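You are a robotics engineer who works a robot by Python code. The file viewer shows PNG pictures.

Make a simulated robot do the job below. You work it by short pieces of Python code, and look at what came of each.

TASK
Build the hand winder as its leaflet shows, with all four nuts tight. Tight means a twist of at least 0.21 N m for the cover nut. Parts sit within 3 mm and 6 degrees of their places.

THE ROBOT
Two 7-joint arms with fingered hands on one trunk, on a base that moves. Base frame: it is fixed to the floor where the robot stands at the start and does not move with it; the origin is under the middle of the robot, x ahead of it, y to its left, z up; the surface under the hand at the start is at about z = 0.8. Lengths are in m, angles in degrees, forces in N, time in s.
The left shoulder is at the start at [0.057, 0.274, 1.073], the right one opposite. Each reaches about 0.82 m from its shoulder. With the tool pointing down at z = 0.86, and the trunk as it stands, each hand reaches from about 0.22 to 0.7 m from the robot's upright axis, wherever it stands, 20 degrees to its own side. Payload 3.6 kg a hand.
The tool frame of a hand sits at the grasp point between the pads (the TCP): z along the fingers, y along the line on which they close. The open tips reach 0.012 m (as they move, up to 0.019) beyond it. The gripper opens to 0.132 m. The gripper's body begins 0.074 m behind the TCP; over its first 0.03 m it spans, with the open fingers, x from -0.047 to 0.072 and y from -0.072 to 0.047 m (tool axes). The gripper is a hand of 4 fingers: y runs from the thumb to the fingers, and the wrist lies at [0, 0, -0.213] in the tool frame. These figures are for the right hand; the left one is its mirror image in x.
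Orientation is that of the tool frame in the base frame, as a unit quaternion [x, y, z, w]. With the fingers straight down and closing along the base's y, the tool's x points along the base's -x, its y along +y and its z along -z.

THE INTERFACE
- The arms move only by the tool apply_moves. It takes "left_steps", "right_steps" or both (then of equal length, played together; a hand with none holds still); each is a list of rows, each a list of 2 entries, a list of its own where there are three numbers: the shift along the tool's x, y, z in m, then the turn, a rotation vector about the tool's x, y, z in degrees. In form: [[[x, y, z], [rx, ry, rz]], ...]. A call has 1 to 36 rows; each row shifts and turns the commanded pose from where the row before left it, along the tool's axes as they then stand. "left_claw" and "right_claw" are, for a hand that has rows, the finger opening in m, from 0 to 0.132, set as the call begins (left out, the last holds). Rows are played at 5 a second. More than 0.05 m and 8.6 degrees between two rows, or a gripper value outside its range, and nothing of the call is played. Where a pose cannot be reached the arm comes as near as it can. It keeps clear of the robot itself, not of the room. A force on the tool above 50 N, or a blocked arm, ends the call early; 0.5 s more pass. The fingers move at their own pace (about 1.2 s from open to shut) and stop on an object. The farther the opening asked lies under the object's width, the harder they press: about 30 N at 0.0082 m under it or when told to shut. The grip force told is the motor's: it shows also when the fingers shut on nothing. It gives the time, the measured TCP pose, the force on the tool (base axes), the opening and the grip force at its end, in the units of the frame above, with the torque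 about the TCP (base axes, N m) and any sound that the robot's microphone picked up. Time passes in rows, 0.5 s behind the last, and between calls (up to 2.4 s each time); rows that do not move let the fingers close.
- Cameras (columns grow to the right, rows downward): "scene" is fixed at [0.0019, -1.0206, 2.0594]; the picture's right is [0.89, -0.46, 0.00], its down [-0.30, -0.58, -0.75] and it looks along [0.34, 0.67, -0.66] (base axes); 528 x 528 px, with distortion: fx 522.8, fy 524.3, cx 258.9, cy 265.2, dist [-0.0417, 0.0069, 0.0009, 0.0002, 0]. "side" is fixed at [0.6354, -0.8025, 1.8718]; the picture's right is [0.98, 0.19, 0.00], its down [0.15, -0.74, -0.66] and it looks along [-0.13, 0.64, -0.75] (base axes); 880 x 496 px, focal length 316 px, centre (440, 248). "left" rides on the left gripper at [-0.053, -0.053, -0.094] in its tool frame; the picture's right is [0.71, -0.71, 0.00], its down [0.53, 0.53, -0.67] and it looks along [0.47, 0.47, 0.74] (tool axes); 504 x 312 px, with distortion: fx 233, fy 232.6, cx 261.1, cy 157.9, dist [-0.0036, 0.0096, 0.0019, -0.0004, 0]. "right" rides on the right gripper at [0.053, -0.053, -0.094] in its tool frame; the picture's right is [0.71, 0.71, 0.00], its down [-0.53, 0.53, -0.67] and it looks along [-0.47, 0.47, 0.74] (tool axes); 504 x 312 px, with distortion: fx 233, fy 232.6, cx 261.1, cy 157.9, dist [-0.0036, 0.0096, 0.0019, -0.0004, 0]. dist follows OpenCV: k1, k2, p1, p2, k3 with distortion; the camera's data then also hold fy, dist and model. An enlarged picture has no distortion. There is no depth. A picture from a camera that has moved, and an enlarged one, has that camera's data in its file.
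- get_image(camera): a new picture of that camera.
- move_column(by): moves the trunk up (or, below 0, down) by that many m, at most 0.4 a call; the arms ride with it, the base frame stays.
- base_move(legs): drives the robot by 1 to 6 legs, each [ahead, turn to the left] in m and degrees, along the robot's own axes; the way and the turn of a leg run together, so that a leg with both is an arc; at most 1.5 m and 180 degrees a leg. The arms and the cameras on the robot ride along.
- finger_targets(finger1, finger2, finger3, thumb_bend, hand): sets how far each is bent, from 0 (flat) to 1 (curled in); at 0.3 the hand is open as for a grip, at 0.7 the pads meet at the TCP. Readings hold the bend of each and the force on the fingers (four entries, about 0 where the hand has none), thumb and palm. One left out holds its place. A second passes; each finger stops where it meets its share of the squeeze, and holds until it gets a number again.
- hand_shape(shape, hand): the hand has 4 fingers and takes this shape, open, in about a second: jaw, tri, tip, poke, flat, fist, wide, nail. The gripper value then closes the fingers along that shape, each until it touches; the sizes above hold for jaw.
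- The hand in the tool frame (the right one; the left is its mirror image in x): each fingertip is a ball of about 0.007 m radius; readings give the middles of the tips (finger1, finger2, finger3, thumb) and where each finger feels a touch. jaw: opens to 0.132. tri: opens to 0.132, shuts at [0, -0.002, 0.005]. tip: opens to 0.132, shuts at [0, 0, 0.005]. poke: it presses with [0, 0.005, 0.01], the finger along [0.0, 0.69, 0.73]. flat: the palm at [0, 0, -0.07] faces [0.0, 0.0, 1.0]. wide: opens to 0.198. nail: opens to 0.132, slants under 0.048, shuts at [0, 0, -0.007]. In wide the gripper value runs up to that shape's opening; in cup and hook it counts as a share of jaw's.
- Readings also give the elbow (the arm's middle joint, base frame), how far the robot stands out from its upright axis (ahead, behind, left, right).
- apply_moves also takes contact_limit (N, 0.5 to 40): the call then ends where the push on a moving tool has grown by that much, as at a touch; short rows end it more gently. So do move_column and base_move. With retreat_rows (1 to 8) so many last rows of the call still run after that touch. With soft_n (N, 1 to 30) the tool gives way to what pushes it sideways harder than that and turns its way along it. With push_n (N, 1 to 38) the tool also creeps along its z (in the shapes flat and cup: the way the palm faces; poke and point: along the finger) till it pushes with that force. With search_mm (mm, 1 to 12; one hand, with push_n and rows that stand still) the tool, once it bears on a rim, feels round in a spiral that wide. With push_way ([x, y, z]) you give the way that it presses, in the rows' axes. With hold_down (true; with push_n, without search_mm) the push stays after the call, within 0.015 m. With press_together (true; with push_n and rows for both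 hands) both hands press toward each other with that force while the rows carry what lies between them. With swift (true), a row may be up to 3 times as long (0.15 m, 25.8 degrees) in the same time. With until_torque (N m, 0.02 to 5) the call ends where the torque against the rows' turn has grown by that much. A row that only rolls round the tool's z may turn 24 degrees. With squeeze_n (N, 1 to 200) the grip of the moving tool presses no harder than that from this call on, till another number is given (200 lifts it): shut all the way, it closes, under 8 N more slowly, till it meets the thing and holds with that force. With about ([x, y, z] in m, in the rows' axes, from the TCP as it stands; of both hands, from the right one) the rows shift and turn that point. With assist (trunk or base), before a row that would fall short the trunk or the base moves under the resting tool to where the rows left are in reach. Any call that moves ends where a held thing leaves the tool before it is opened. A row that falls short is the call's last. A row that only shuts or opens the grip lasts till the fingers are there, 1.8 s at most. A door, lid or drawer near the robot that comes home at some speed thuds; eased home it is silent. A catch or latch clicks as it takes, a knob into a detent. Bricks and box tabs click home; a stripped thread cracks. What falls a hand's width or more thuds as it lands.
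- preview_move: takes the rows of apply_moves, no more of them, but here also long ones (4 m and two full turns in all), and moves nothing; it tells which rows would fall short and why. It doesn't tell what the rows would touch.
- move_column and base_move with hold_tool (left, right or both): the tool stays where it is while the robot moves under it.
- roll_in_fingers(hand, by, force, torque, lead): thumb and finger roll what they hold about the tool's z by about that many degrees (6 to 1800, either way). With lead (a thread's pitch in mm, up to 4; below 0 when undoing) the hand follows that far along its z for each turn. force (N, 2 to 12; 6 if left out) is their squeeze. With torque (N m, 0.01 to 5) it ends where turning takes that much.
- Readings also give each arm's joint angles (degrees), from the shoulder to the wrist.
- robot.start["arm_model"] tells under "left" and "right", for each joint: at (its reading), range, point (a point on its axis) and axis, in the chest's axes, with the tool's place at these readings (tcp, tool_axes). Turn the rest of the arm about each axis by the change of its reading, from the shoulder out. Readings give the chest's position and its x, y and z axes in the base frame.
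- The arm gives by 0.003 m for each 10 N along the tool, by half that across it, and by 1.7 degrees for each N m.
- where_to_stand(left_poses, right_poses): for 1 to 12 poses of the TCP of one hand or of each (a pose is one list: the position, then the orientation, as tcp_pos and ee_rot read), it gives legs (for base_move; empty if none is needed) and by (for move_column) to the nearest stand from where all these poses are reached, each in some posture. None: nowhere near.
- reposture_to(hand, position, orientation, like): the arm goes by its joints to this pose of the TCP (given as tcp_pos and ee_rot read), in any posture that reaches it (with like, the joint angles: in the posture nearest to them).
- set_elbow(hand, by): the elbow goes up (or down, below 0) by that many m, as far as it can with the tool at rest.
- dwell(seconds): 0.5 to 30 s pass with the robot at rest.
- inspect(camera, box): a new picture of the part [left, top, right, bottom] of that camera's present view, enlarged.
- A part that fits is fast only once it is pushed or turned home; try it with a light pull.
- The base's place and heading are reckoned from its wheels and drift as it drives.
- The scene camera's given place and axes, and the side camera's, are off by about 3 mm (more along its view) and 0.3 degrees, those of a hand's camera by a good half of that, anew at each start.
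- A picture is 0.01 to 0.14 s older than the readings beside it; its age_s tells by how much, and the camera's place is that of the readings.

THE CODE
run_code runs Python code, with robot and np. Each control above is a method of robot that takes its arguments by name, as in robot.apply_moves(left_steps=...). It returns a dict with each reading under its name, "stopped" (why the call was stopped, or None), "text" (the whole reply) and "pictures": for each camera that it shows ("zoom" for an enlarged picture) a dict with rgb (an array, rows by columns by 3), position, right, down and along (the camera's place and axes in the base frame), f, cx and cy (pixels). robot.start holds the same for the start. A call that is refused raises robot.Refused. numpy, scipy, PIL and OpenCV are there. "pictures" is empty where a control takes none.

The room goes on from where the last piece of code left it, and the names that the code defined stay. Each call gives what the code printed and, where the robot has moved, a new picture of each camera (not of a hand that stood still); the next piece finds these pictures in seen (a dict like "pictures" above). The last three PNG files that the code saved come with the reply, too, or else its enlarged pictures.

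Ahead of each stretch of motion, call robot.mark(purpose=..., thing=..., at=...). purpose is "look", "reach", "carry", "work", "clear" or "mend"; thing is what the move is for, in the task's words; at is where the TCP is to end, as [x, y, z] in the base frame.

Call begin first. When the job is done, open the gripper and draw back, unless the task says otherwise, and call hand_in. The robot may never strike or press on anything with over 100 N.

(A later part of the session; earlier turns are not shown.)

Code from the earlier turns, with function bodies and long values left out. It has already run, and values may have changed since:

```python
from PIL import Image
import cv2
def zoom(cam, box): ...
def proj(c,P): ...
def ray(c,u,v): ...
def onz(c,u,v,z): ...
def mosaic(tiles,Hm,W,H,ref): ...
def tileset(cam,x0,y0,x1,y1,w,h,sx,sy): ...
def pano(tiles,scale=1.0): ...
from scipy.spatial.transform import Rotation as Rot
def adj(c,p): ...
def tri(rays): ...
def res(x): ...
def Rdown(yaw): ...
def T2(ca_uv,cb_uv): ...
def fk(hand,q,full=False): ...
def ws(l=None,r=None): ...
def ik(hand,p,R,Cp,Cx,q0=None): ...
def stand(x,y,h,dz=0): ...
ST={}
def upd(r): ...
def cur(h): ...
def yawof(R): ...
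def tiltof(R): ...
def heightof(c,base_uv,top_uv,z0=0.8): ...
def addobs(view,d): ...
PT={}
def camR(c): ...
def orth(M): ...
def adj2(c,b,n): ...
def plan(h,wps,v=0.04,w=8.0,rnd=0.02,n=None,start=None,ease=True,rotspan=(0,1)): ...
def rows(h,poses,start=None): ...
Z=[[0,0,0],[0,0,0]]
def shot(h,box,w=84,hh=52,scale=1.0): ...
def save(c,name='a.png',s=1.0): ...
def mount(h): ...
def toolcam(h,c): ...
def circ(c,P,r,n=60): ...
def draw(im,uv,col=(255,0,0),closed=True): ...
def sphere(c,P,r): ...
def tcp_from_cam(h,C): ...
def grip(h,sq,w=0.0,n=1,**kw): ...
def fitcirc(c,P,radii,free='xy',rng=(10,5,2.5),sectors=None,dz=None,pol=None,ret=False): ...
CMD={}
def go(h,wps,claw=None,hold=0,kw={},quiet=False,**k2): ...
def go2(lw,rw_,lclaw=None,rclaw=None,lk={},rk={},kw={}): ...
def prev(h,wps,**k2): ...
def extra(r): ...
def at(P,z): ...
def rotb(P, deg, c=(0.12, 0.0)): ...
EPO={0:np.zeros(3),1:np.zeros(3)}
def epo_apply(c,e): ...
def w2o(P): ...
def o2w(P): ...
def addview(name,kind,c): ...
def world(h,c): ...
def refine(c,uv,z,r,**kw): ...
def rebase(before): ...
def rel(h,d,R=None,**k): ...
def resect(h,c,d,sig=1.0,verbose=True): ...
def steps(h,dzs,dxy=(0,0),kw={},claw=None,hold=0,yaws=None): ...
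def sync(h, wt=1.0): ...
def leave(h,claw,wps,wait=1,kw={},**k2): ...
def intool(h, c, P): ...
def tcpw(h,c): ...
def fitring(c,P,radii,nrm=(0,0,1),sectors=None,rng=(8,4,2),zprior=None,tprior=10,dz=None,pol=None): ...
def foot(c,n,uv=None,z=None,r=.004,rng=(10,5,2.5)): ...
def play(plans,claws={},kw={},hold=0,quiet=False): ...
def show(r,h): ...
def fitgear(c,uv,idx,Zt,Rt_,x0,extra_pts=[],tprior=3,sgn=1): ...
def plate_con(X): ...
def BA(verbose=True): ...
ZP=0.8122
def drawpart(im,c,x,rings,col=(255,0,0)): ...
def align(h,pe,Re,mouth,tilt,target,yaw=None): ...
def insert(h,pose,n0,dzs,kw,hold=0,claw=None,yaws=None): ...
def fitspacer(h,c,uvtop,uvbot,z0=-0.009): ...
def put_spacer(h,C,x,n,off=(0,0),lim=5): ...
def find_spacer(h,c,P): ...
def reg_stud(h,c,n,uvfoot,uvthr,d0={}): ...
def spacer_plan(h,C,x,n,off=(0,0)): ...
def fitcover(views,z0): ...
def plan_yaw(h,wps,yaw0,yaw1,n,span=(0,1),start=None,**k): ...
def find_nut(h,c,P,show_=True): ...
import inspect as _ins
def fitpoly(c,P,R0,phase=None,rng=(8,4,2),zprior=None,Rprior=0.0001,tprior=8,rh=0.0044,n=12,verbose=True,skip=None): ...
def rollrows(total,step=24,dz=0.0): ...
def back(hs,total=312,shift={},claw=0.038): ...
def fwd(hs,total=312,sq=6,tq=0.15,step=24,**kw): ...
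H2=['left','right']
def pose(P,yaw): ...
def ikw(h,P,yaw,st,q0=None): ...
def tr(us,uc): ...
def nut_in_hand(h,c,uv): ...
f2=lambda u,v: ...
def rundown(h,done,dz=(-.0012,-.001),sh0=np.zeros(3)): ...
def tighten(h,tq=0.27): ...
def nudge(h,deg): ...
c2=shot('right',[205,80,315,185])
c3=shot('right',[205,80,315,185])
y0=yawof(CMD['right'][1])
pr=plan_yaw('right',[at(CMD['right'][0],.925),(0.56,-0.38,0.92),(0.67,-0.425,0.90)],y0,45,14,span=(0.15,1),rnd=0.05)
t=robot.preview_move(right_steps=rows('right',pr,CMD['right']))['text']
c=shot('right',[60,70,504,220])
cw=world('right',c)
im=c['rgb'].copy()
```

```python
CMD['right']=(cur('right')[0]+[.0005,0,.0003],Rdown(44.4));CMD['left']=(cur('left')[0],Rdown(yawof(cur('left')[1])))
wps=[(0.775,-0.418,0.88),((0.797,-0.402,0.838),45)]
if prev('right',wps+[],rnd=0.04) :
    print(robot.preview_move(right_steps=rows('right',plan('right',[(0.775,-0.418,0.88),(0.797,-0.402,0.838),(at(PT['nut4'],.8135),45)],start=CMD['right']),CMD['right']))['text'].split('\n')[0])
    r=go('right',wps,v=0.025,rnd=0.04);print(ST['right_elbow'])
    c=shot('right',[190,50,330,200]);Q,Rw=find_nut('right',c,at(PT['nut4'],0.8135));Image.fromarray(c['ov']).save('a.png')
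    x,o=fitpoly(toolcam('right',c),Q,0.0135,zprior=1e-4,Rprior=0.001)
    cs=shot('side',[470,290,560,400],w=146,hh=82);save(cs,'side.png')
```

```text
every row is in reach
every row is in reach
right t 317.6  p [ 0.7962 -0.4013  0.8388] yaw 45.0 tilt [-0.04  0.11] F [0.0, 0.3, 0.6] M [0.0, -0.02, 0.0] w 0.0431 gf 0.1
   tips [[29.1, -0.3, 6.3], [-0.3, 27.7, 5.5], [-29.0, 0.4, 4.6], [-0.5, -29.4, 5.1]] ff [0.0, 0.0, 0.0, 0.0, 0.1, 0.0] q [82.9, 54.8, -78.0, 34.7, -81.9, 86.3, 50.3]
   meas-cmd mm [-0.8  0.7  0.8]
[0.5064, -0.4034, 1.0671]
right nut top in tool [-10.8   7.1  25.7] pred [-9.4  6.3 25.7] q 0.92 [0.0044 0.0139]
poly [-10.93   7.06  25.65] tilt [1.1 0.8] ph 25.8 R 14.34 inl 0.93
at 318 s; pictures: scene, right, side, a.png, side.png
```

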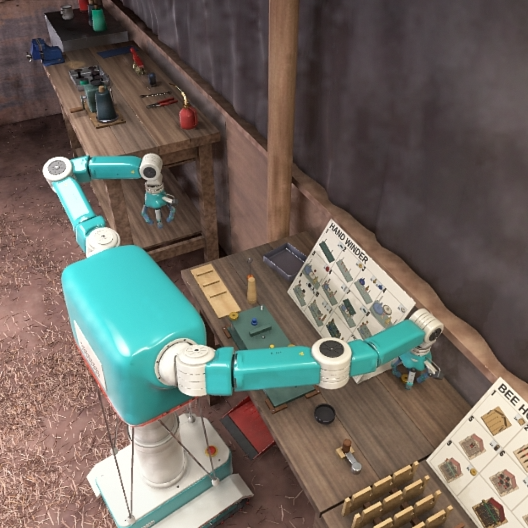

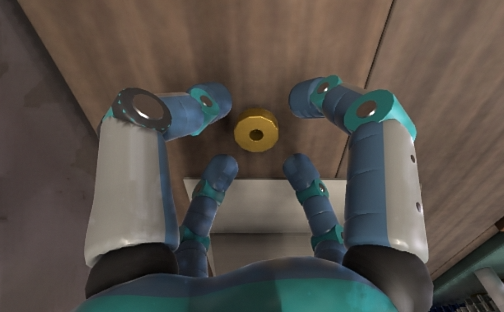

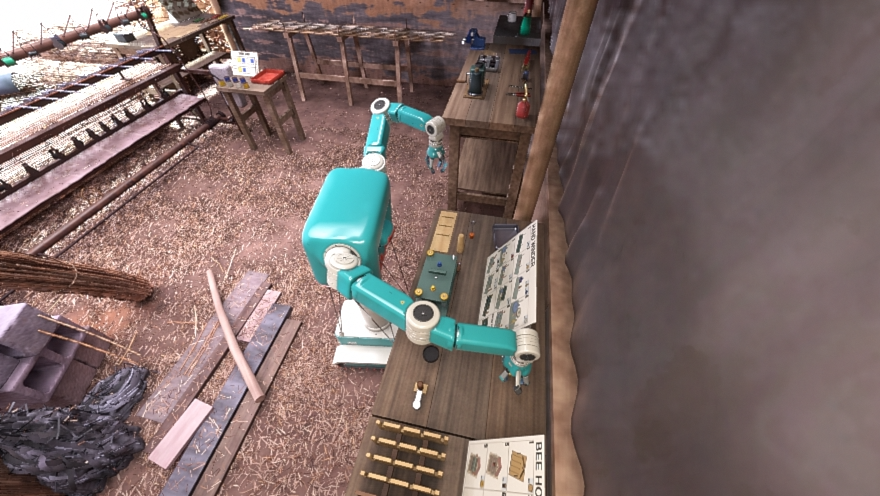

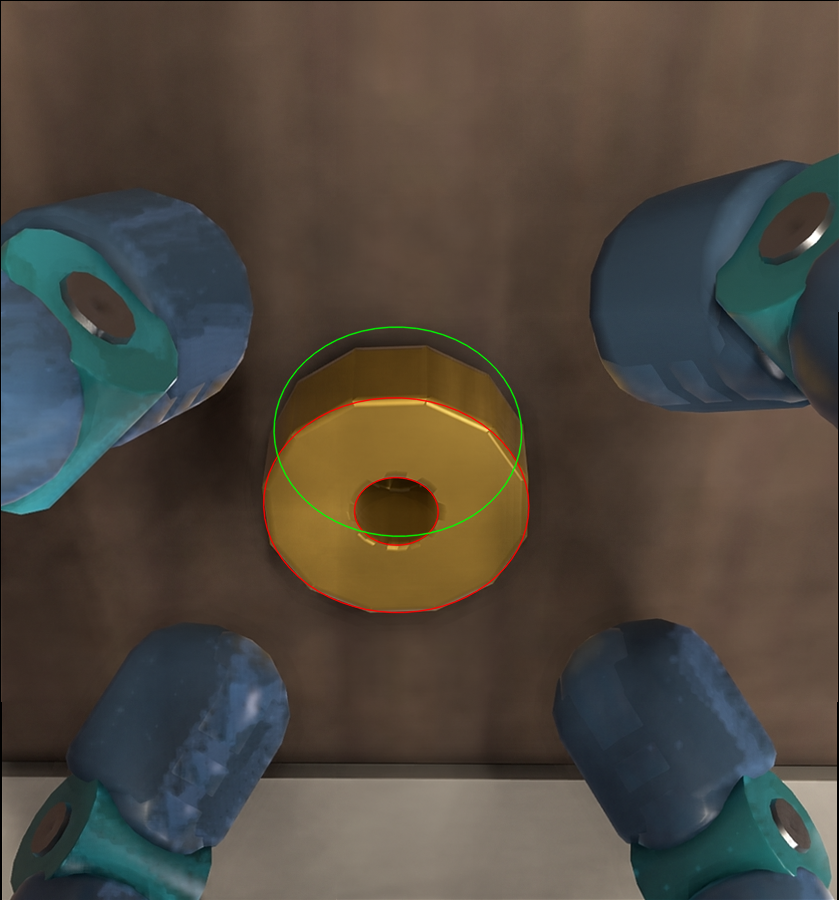

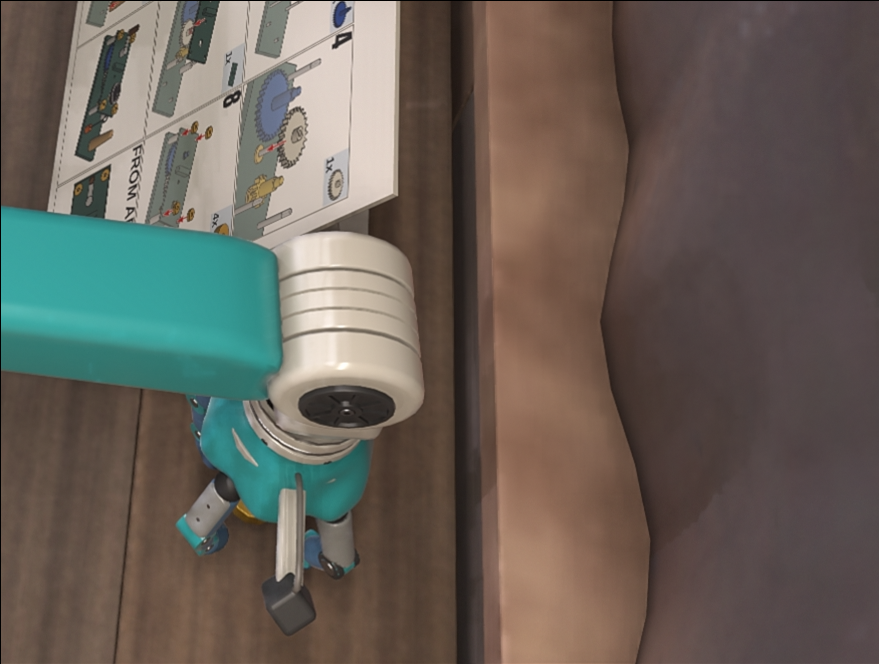

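```python
Qn=np.array([-.0104,.0065,.0248]);d=Rw.apply(Qn);print(d)
p0=CMD['right'][0]
tg=p0+[d[0],d[1],d[2]+0.0007]
r=go('right',[p0+[d[0]*.9,d[1]*.9,-0.010],(tg,None)],n=4,claw=0.040,kw=dict(contact_limit=4),rnd=0.006)
c=shot('right',[205,80,315,185]);save(c,'a.png')
x,o=fitpoly(toolcam('right',c),[0,0,.001],0.01415,Rprior=0.0001,rng=(14,8,4,2))
```

```text
[ 0.0027  0.0121 -0.0247]
right t 319.2  p [ 0.7979 -0.39    0.8136] yaw 45.0 tilt [0. 0.] F [0.0, 0.2, 0.0] M [0.0, -0.02, -0.01] w 0.0401 gf 0.0
   tips [[26.4, 0.6, 5.2], [-0.6, 26.3, 5.1], [-26.9, -0.7, 4.7], [-0.2, -25.8, 5.2]] ff [0.0, 0.1, 0.0, 0.0, 0.0, 0.0] q [81.1, 52.8, -78.1, 34.5, -82.1, 84.0, 51.5]
   meas-cmd mm [-1.8 -0.1 -0.4]
poly [-0.21 -0.6   0.45] tilt [ 0.2 -0. ] ph -2.1 R 14.15 inl 0.92
at 319 s; pictures: scene, right, side, a.png
```

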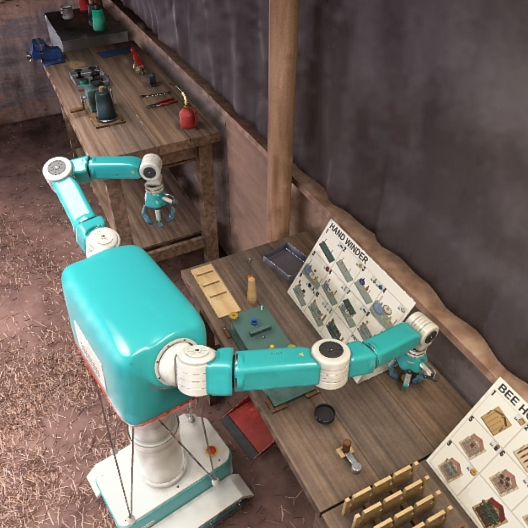

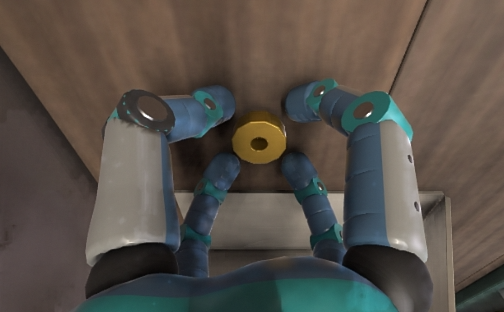

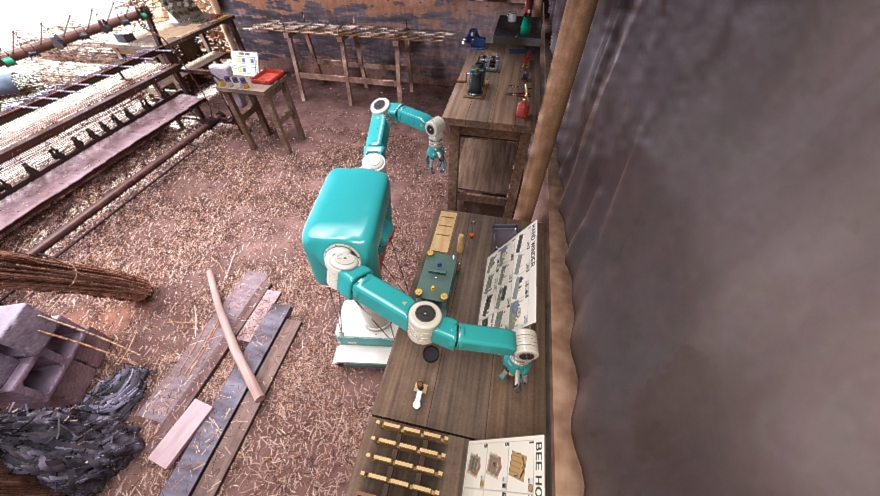

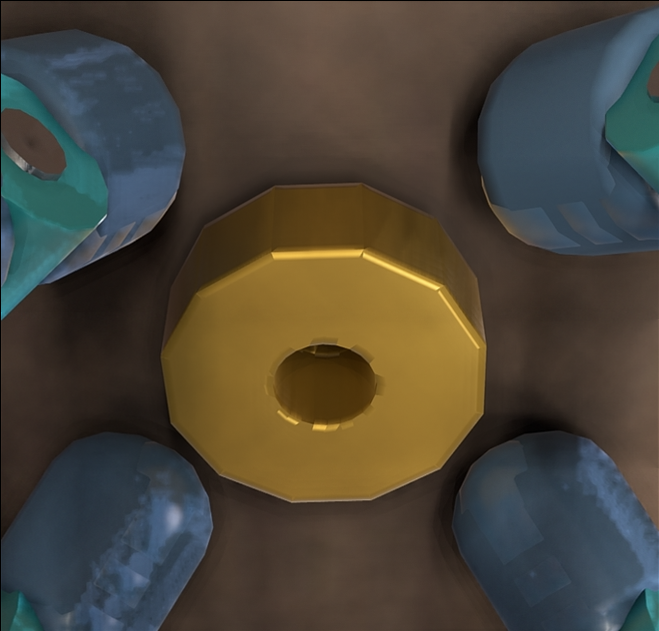

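```python
r=grip('right',8,n=2)
p0=CMD['right'][0]
pr=plan_yaw('right',[p0+[-.004,-.012,.035],(0.68,-0.425,0.89),(0.56,-0.34,0.925),(0.535,-0.12,0.928),at(PT['S2'],.922),at(PT['S2'],.904)],45,315,35,span=(0.04,0.97),rnd=0.05)
# clearance of the camera from the leaflet along the way
def lfdist(P):
    z=np.clip(((P[0]-.668)*.585+(P[2]-.8))/(1+.585**2),0,.262);return np.linalg.norm(P-np.array([.668+.585*z,np.clip(P[1],-.335,.085),.8+z]))
print(min(lfdist(p+R.apply([.053,-.053,-.094])) for p,R in pr),min(lfdist(p+[0,0,.213]) for p,R in pr))
t=robot.preview_move(right_steps=rows('right',pr,CMD['right']))['text'];print(t.split('\n')[0])
if t.startswith('every') and ST['right_width']>0.017:
    robot.mark(purpose='carry',thing='fourth nut',at=at(PT['S2'],.884))
    r=play({'right':pr})
    cr=shot('right',[130,0,400,200]);cw=world('right',cr);im=cr['rgb'].copy()
    for n in('S1','S2','S3','S4'):
        for z in(0.863,0.8785): draw(im,circ(cw,np.array(at(PT[n],z)),.004))
    draw(im,circ(cw,np.array(at(PT['S2'],ZP)),.009))
    draw(im,circ(cw,np.array(at(PT['A1'],.881)),.006))
    Image.fromarray(im).save('a.png')
```

```text
right t 320.7  p [ 0.7986 -0.3901  0.8146] yaw 45.0 tilt [0. 0.] F [0.2, -0.4, -0.4] M [-0.03, -0.02, -0.06] w 0.022 gf 7.8
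   tips [[17.2, 0.9, 5.6], [-0.1, 18.8, 5.7], [-17.5, -0.2, 5.0], [0.0, -14.9, 4.1]] ff [6.2, 7.0, 6.3, 0.0, 7.7, 0.0] q [81.2, 52.5, -78.1, 33.9, -82.1, 84.0, 51.2]
  >> left_mean force: [-0.25, 0.07, -0.29]
  >> right_mean force: [0.07, -0.1, 0.16]
  >> right_touch: [[0.0128, 0.0008, 0.0054], [-0.0009, 0.0153, 0.0049], [-0.0135, -0.0008, 0.0056], [0.0007, -0.0112, 0.0048]]
0.09027019460901735 0.05722420647463413
every row is in reach
right t 328.1  p [0.5297 0.0032 0.9058] yaw -44.8 tilt [0.09 0.21] F [0.3, -0.3, -0.4] M [-0.01, 0.0, 0.04] w 0.022 gf 8.2
   tips [[17.2, 0.0, 3.1], [-0.1, 18.8, 5.7], [-17.5, -0.2, 5.0], [0.2, -15.5, 6.5]] ff [7.5, 6.9, 6.7, 0.1, 7.1, 0.1] q [94.1, 35.5, -67.2, 103.3, -84.1, 94.8, -128.9]
   meas-cmd mm [-1.8 -0.8  1.8]
  >> right_touch: [[0.0132, 0.0001, 0.0045], [-0.0002, 0.0151, 0.005], [-0.0129, 0.0004, 0.0045], [0.0003, -0.0105, 0.005]]
at 328 s; pictures: scene, right, side, a.png
```

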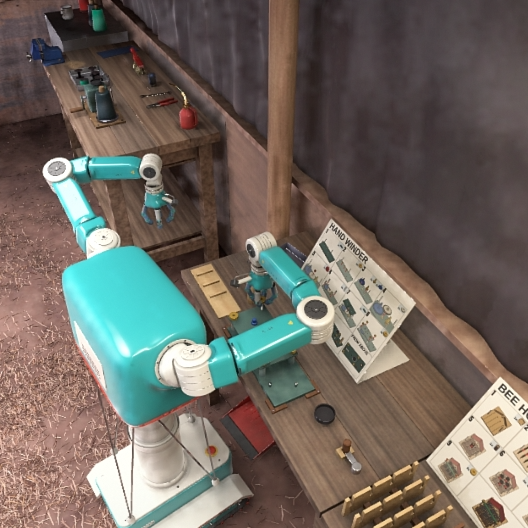

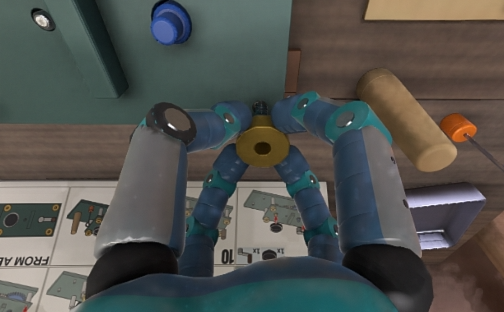

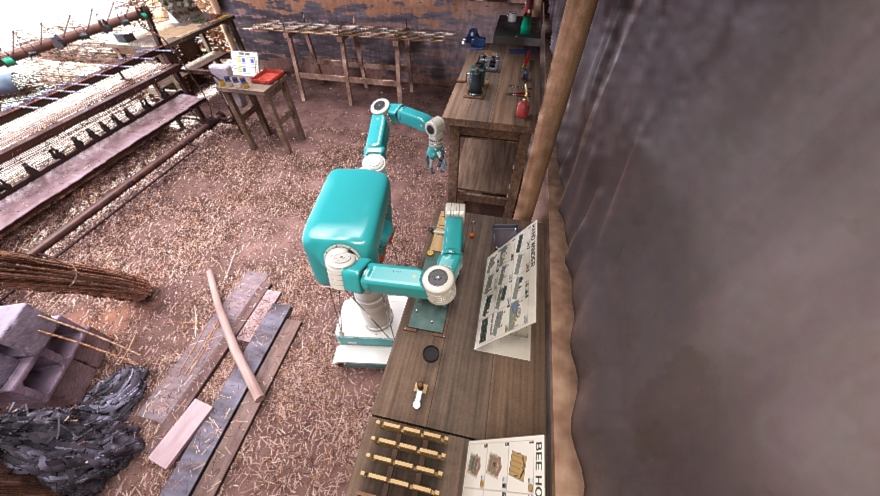

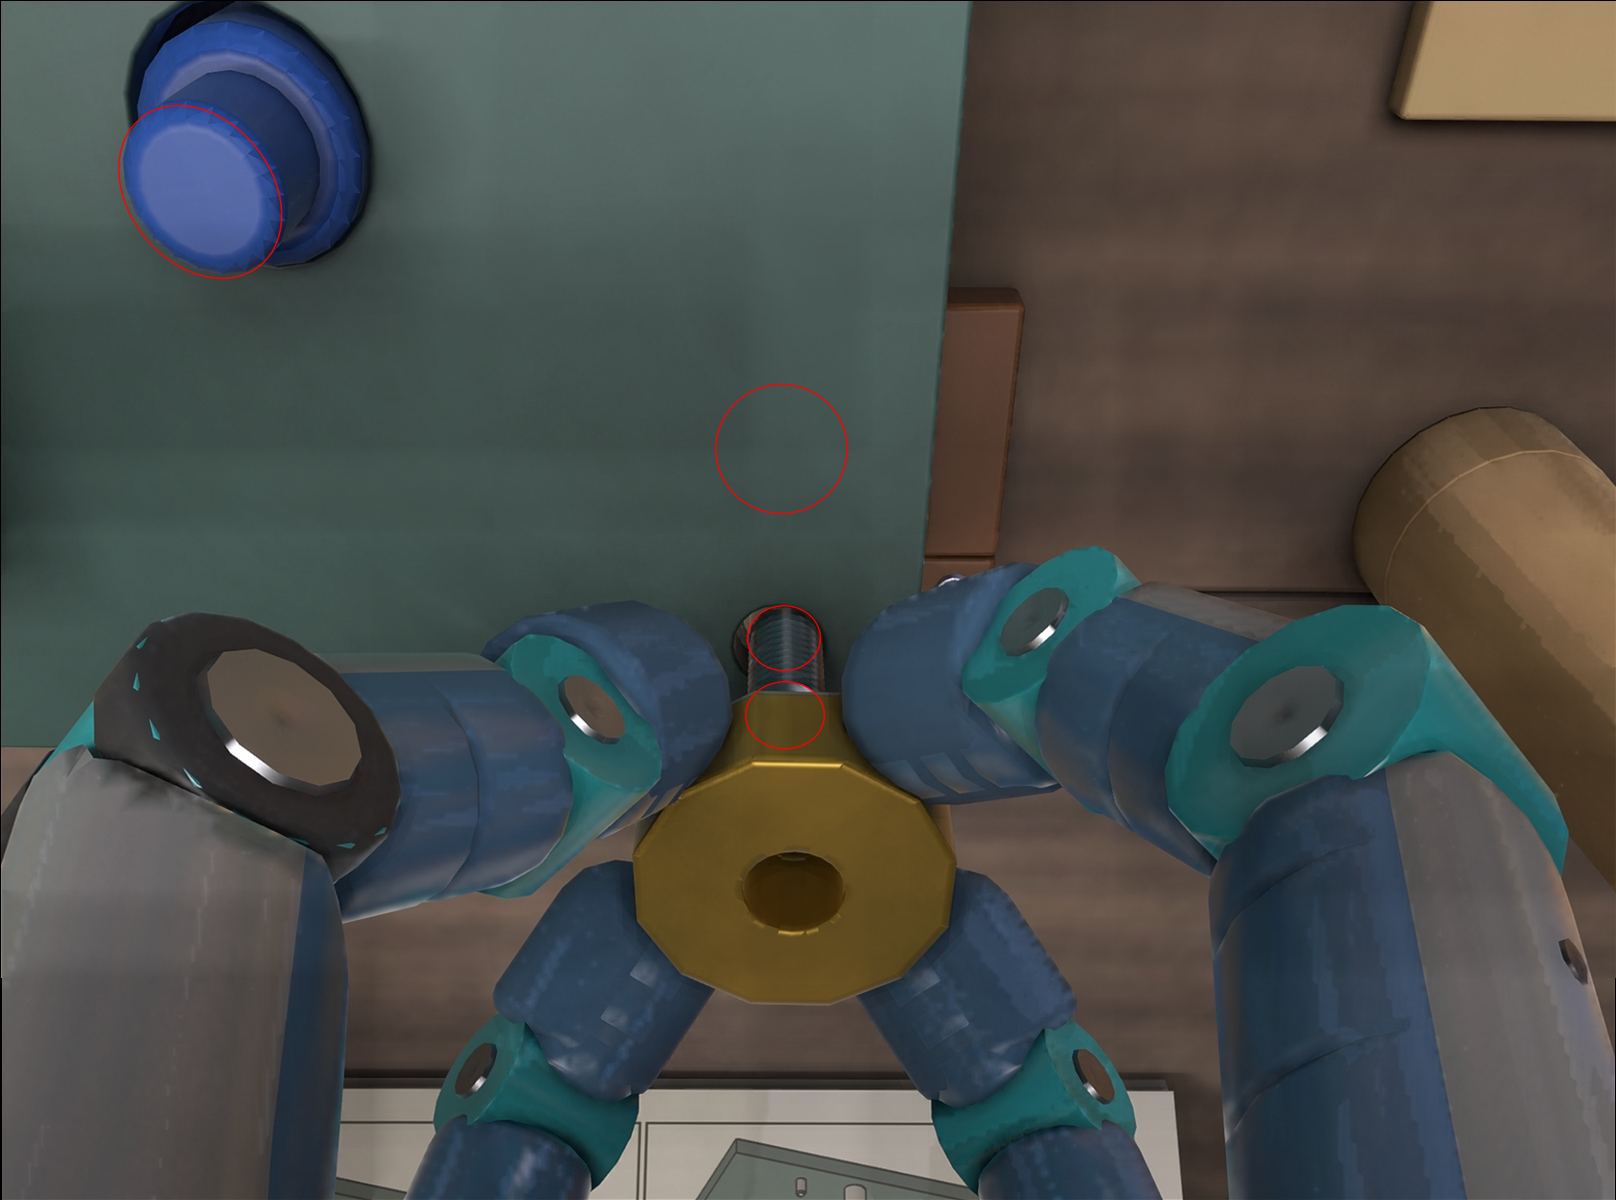

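```python
x,P=nut_in_hand('right',cr,(794,891))
x2,o=fitpoly(toolcam('right',cr),P,0.01415,Rprior=0.0001)
Cr=resect('right',cr,{tuple(at(PT['A1'],.881)):(200,189),tuple(at(PT['S2'],.863)):(785,640),tuple(at(PT['S2'],.8785)):(786,717)},2.0)
pe,Re=tcp_from_cam('right',Cr);print(pe,yawof(Re),tiltof(Re))
Pm=(P+x2[:3])/2
mouth=Pm+Rot.from_rotvec([-x[4],x[3],0]).apply([0,0,.014]);print(mouth)
print('d',((pe+Re.apply(mouth)-PT['S2'])*1e3).round(1))
a=align('right',pe,Re,mouth,(0,0),at(PT['S2'],0.8815));print(a[0],CMD['right'][0])
print(robot.preview_move(right_steps=[[[0,0,.02],[0,0,0]]]+rollrows(286))['text'])
```

```text
poly [-0.16  1.9  -1.  ] tilt [ 1.9 -0.8] ph 0.8 R 14.14 inl 0.78
tips centre [-0.2  1.7] P [-0.1  1.9 -1. ]
poly [-0.23  1.94 -0.92] tilt [ 2.  -0.7] ph 0.9 R 14.15 inl 0.82
resect [ 0.4 -0.2 -0.6] [-0.03  0.04  0.07] res [-0.2  0.9  0.1 -0.7  0.1 -0.5]
[0.5295 0.0032 0.906 ] -44.78645709338514 [0.0673 0.1964]
[0.0003 0.0017 0.013 ]
d [-1.   0.6 13.5]
[0.5326 0.0034 0.8926] [0.5315 0.004  0.904 ]
every row is in reach
right fingertips at the last pose, as now bent (base frame): [[0.516, -0.005, 0.881], [0.522, 0.02, 0.881], [0.546, 0.012, 0.881], [0.538, -0.011, 0.88]]
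at 328 s; pictures: scene, side
```

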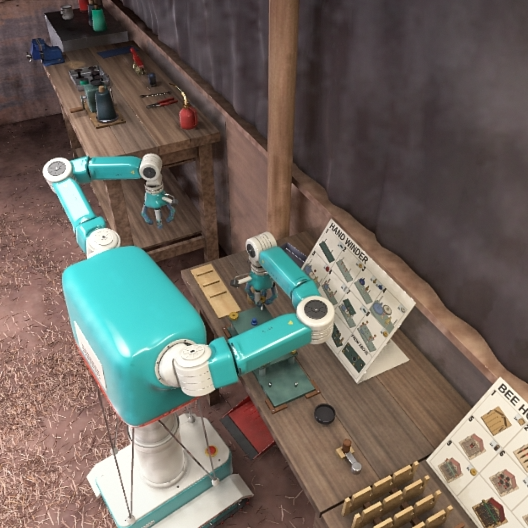

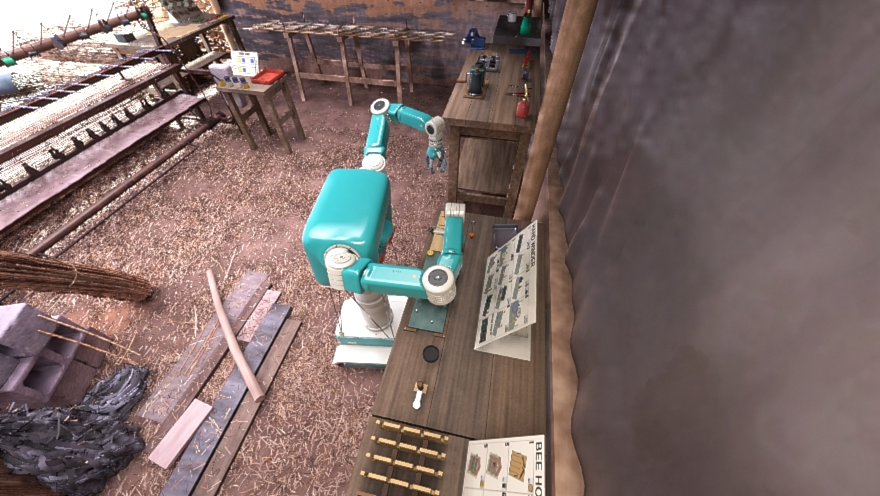

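```python
a=(a[0]+[0,0,.001],a[1])
r=insert('right',a,2,[-.002]*5+[-.003]*2,dict(contact_limit=3.5))
c=shot('right',[205,80,315,185]);save(c,'a.png')
```

```text
right t 330.6 STOPPED p [0.532  0.0018 0.8821] yaw -44.9 tilt [-0.02  0.26] F [-1.2, -0.8, 1.5] M [-0.01, 0.01, 0.01] w 0.0222 gf 8.2
   tips [[17.2, 0.0, 3.1], [-0.2, 18.5, 4.6], [-16.8, -0.3, 4.4], [0.2, -14.7, 5.6]] ff [8.0, 7.2, 7.3, 0.0, 6.4, 0.0] q [91.9, 35.0, -68.9, 103.6, -86.7, 92.9, -129.0]
   meas-cmd mm [-0.6 -1.6  4.5]
  >> right_touch: [[0.0127, 0.0001, 0.0044], [-0.0001, 0.0139, 0.004], [-0.0135, 0.0003, 0.0037], [-0.0005, -0.0129, 0.005]]
  >> stopped in row 9 (right hand): the force on the tool changed by as much as was asked; the commanded pose now lies on the row's line, as far along as the tool got
at 331 s; pictures: scene, right, side, a.png
```

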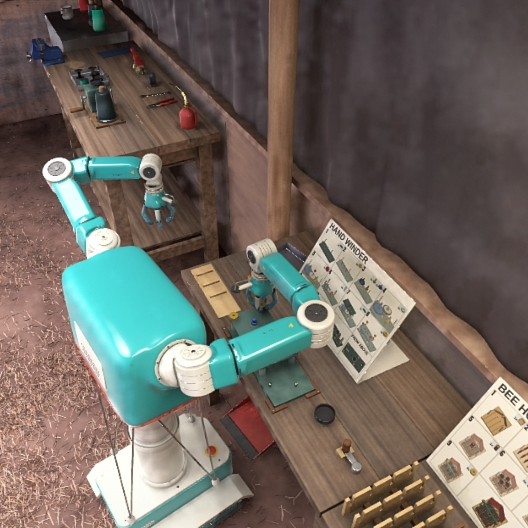

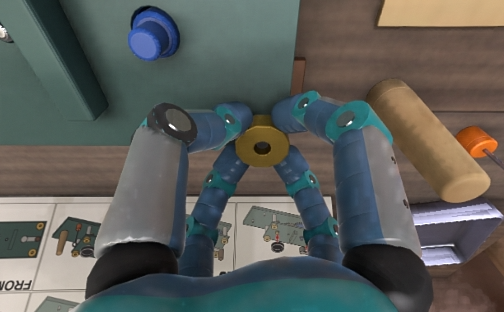

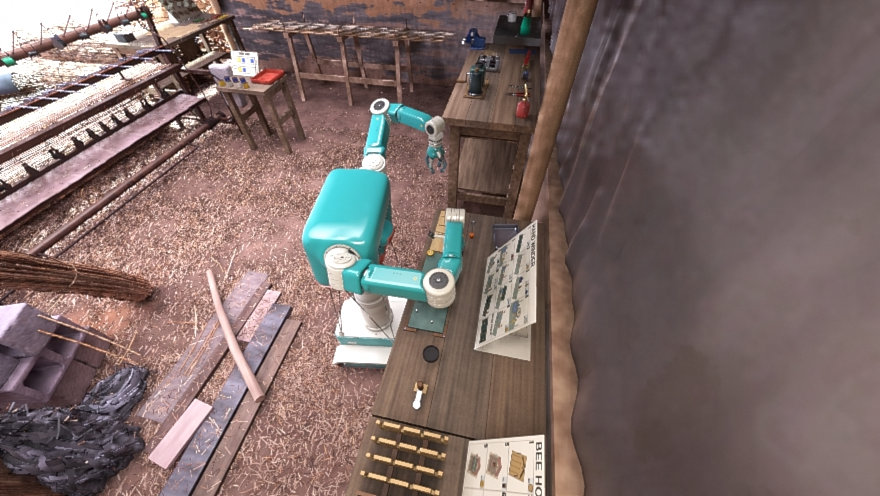

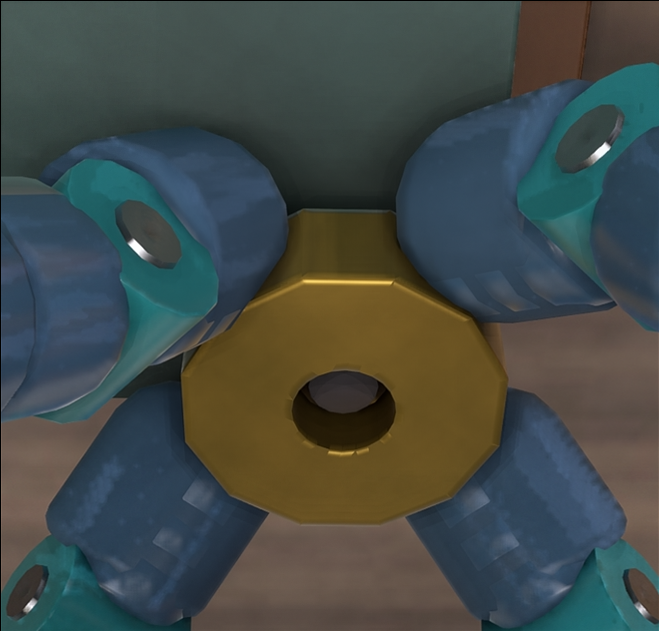

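```python
robot.mark(purpose='work',thing='nut on the second stud',at=at(PT['S2'],.880))
r=upd(robot.apply_moves(right_steps=rollrows(286),about=[0.0,0.0017,0],push_n=3,until_torque=0.15));show(r,'right');print(r['stopped'])
if not r['stopped']:
    F=np.array(ST['right_ft_force']);sh=cur('right')[1].apply([.0,.0017,0])+np.r_[F[:2]*.00015,0.0012]
    r=back(['right'],312,{'right':sh})
    c=shot('right',[205,80,315,185]);save(c,'a.png')
    x,o=fitpoly(toolcam('right',c),[0,0,-.001],0.01415,Rprior=0.0001,rng=(14,8,4,2))
```

```text
right t 334.0  p [0.5339 0.0039 0.8817] yaw 28.7 tilt [0.11 0.03] F [-1.7, 0.4, 3.5] M [0.01, -0.01, 0.03] w 0.0217 gf 7.9
   tips [[17.2, 0.0, 3.1], [0.4, 18.4, 4.4], [-16.8, -0.3, 4.4], [0.2, -14.7, 5.6]] ff [8.0, 7.9, 6.9, 0.0, 6.2, 0.1] q [96.9, 36.5, -75.4, 103.3, -82.9, 87.3, 156.5]
None
right t 338.3  p [0.5338 0.0053 0.8817] yaw -18.8 tilt [-0.36 -0.06] F [-0.1, -1.0, -0.1] M [0.05, -0.01, -0.02] w 0.0389 gf 0.0
   tips [[25.8, 0.1, 4.5], [1.2, 27.0, 4.3], [-25.8, 0.0, 5.3], [0.1, -26.5, 4.8]] ff [0.1, 0.1, 0.0, 0.1, 0.1, 0.1] q [90.5, 34.0, -67.2, 102.8, -87.6, 94.9, -155.4]
poly [ 0.04 -0.55 -0.73] tilt [ 1.2 -0.2] ph 13.2 R 14.15 inl 0.92
at 338 s; pictures: scene, right, side, a.png
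```

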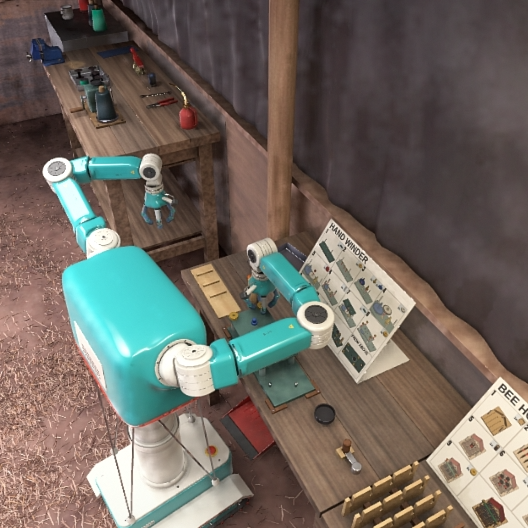

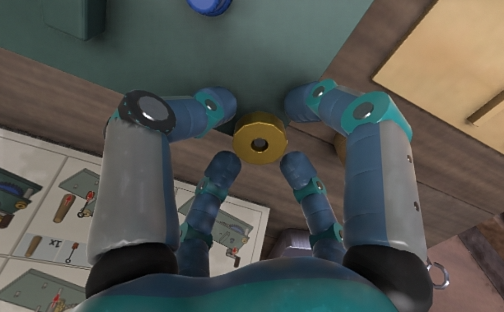

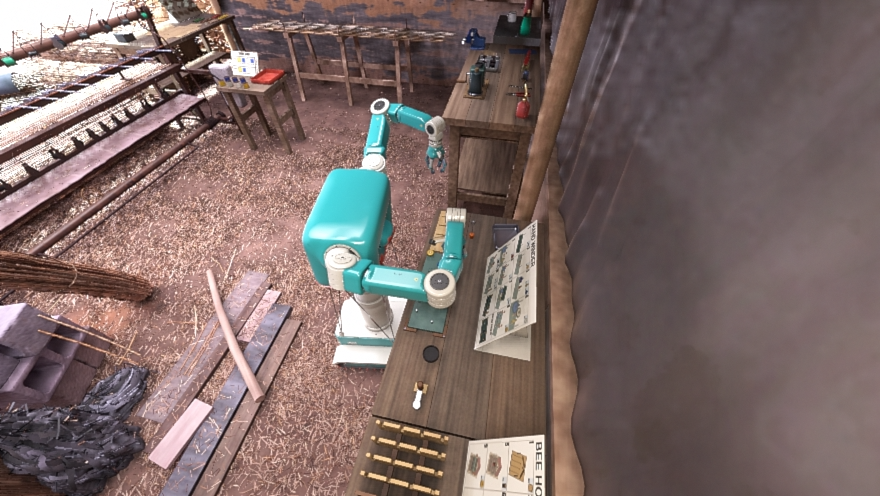

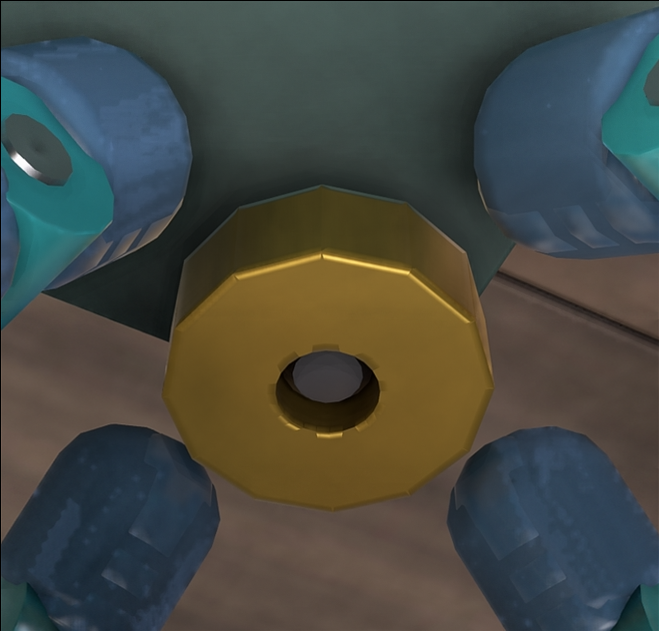

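```python
r=rundown('right',286+22,dz=(-.0006,-.0006),sh0=np.array([-.0004,-.0003,0]))
c=shot('right',[205,80,315,185]);save(c,'a.png')
```

```text
right t 343.1  p [0.5328 0.0042 0.8817] yaw 29.1 tilt [-0.03  0.11] F [0.4, 0.2, 0.5] M [-0.01, -0.02, 0.01] w 0.0218 gf 6.3
   tips [[18.4, 0.2, 5.1], [0.2, 18.7, 4.8], [-16.3, 0.3, 5.4], [0.1, -17.0, 5.0]] ff [3.9, 5.4, 5.6, 0.1, 6.5, 0.0] q [96.7, 36.3, -74.6, 103.4, -83.2, 87.9, 156.5]
right t 348.0  p [0.5328 0.004  0.8818] yaw -19.2 tilt [-0.36 -0.06] F [-0.1, -0.2, 0.0] M [-0.01, 0.01, -0.01] w 0.0379 gf 0.1
   tips [[25.6, -0.2, 5.1], [0.3, 25.3, 5.0], [-26.8, -0.1, 5.2], [-0.3, -25.9, 4.5]] ff [0.1, 0.0, 0.0, 0.1, 0.0, 0.0] q [90.7, 34.1, -67.0, 102.8, -87.5, 95.1, -155.0]
right t 352.1  p [0.5322 0.0028 0.8786] yaw 28.6 tilt [-0.44 -0.11] F [-3.2, 0.0, 0.2] M [0.02, 0.02, 0.04] w 0.0221 gf 6.6
   tips [[17.5, 0.5, 6.1], [0.0, 17.7, 5.6], [-17.1, 0.1, 4.5], [0.4, -17.3, 4.9]] ff [6.4, 5.9, 5.2, 0.0, 5.2, 0.0] q [95.7, 35.9, -74.8, 102.9, -83.6, 87.9, 156.6]
right t 356.4  p [0.5326 0.0027 0.8791] yaw -19.0 tilt [-0.34  0.06] F [0.5, -0.5, -0.3] M [0.02, -0.04, 0.02] w 0.0383 gf 0.1
   tips [[26.4, -0.3, 4.8], [0.2, 26.6, 4.9], [-25.8, -0.4, 4.8], [-1.2, -26.0, 5.0]] ff [0.0, 0.0, 0.1, 0.0, 0.1, 0.0] q [90.1, 34.0, -67.6, 102.8, -88.1, 94.3, -155.5]
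right t 359.1  p [0.5317 0.0029 0.8785] yaw 152.7 tilt [-0.17  0.28] F [-1.8, 1.5, 0.2] M [0.02, -0.01, 0.1] w 0.0214 gf 5.5
   tips [[17.9, 0.0, 6.1], [0.0, 18.6, 5.4], [-18.0, -0.5, 4.7], [0.5, -18.5, 6.7]] ff [6.0, 4.4, 6.4, 0.0, 7.4, 0.1] q [93.0, 35.3, -70.8, 103.4, -85.8, 91.1, 33.0]
at 359 s; pictures: scene, right, side, a.png
```

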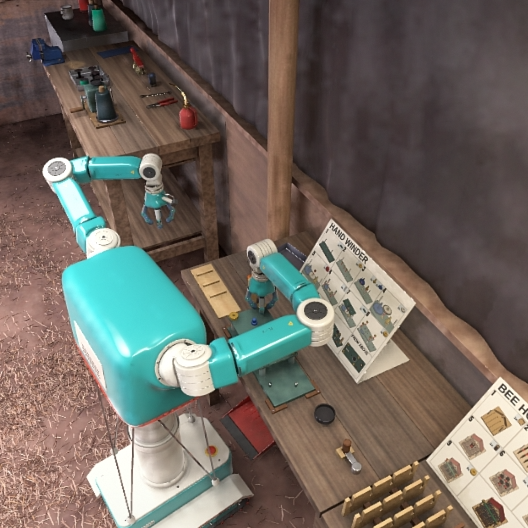

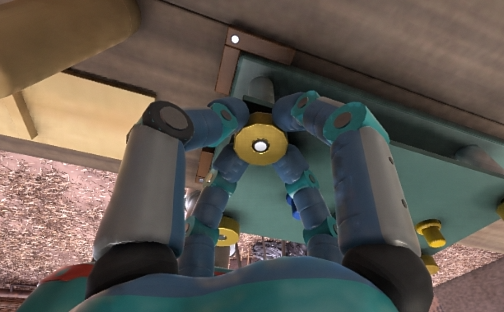

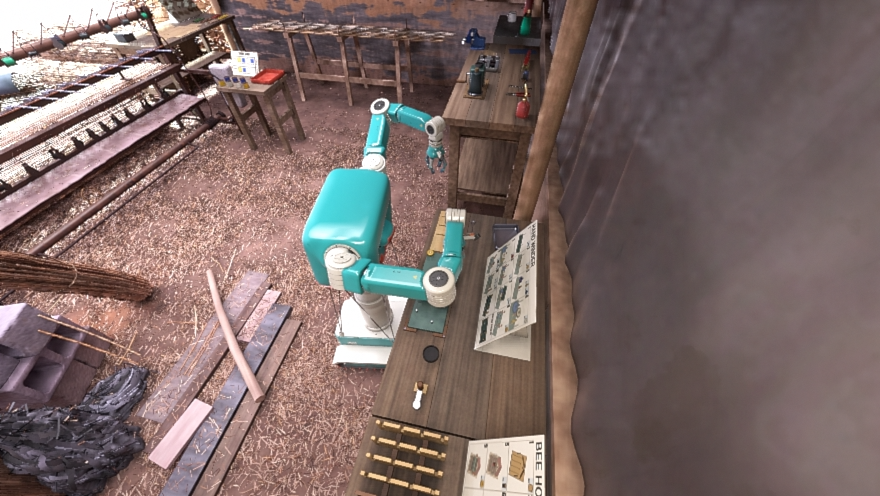

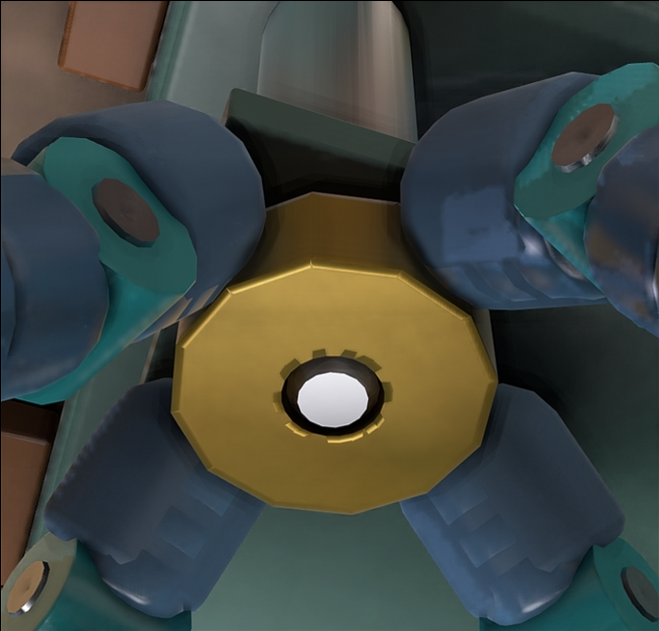

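```python
robot.mark(purpose='work',thing='tighten the nut on the second stud',at=at(PT['S2'],.879))
c0=c;y0=yawof(cur('right')[1])
r=upd(robot.apply_moves(right_steps=[Z]+[[[0,0,0],[0,0,2.5]]]*35,right_claw=0.0,squeeze_n=18,until_torque=0.22));show(r,'right');print(r['stopped'],'turned',(y0-yawof(cur('right')[1]))%360);extra(r)
c1=shot('right',[205,80,315,185])
if r['stopped'] and ST['right_moment'][2]<0.29: m=nudge('right',4)
c2=shot('right',[205,80,315,185]);Image.fromarray(np.hstack([c0['rgb'],c1['rgb'],c2['rgb']])).save('a.png')
```

```text
right t 367.4 STOPPED p [0.5318 0.0034 0.8782] yaw 99.8 tilt [0.06 0.25] F [-1.2, 1.8, 0.2] M [0.0, -0.07, 0.19] w 0.0213 gf 18.0
   tips [[16.7, 0.5, 4.5], [0.2, 16.4, 4.3], [-16.4, -0.2, 5.2], [-0.2, -16.7, 4.6]] ff [15.6, 16.4, 18.6, 0.0, 18.7, 0.0] q [93.9, 35.6, -72.0, 103.5, -85.4, 90.1, 86.0]
stopped in row 24 (right hand): the torque grew by the amount asked; the commanded pose is now the measured one turned 52.88868625367175
  >> right_touch: [[0.0144, 0.0007, 0.005], [-0.0014, 0.0145, 0.0034], [-0.013, -0.0012, 0.0051], [0.0019, -0.0124, 0.0056]]
  >> stopped in row 24 (right hand): the torque grew by the amount asked; the commanded pose is now the measured one
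right t 368.9  p [0.5317 0.0035 0.8782] yaw 96.0 tilt [0.15 0.17] F [2.1, 1.0, -1.0] M [0.0, -0.05, 0.33] w 0.0211 gf 17.9
   tips [[16.7, 0.5, 4.5], [0.2, 16.4, 4.3], [-16.4, -0.2, 5.2], [-0.2, -16.7, 4.6]] ff [16.4, 16.2, 18.1, 0.0, 20.1, 0.1] q [94.0, 35.6, -72.1, 103.6, -85.4, 90.0, 90.0]
  >> left_mean force: [-0.07, -0.11, -0.13]
  >> right_mean force: [1.95, 1.61, 0.23]
  >> right_touch: [[0.014, 0.0004, 0.0052], [-0.0007, 0.0139, 0.0038], [-0.0126, -0.0012, 0.0055], [0.0011, -0.0128, 0.0049]]
at 369 s; pictures: scene, right, side, a.png
```

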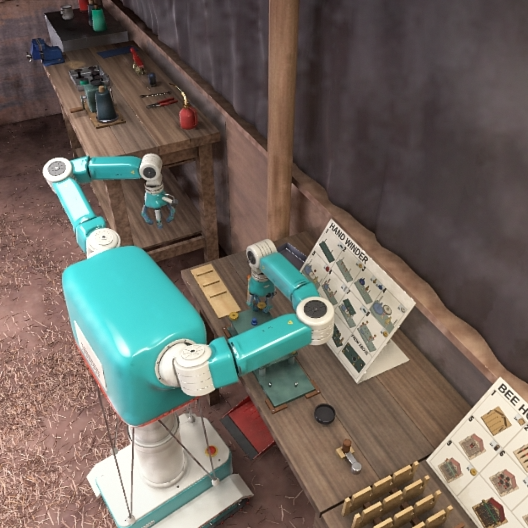

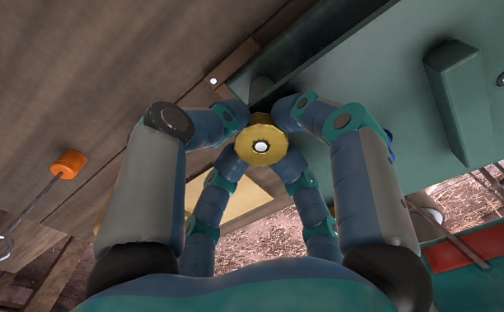

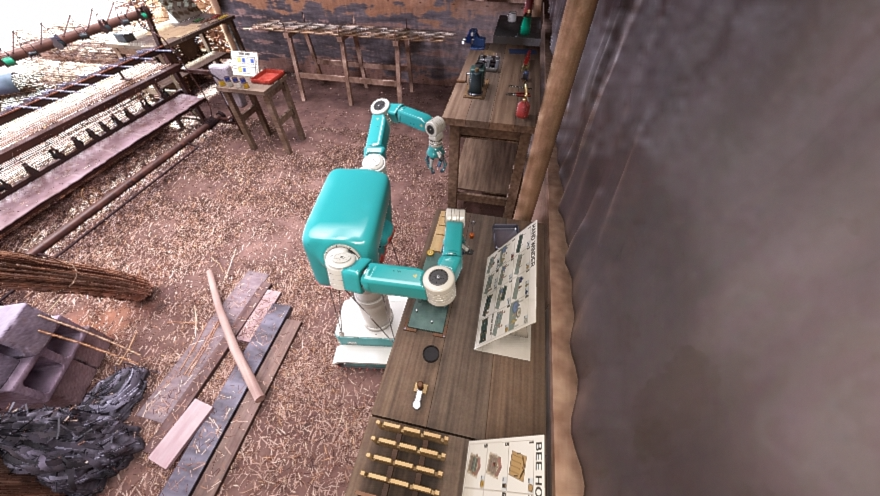

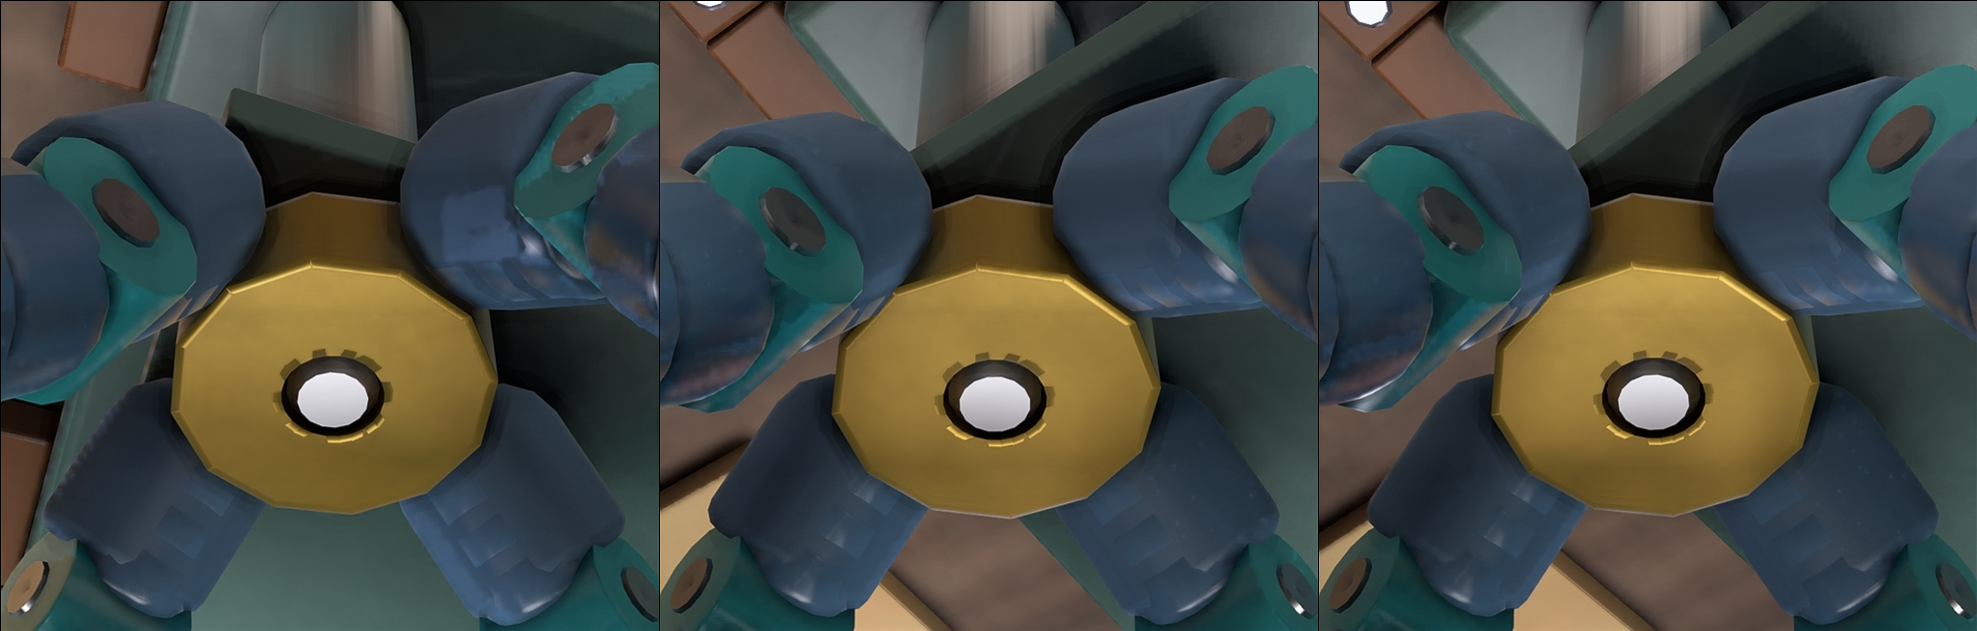

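```python
cs=shot('side',[405,340,445,415],w=146,hh=82);cc=shot('scene',[305,398,375,480],w=88,hh=88)
a=cs['rgb'][:,:330];b=cc['rgb']
Image.fromarray(a).resize((a.shape[1]*3,a.shape[0]*3),Image.BICUBIC).save('side.png');Image.fromarray(b).resize((b.shape[1]*2,b.shape[0]*2),Image.BICUBIC).save('scene.png')
cf=shot('scene',[290,270,400,380],w=88,hh=88);save(cf,'leaf.png',2)
```

```text
at 369 s; pictures: side.png, scene.png, leaf.png
```

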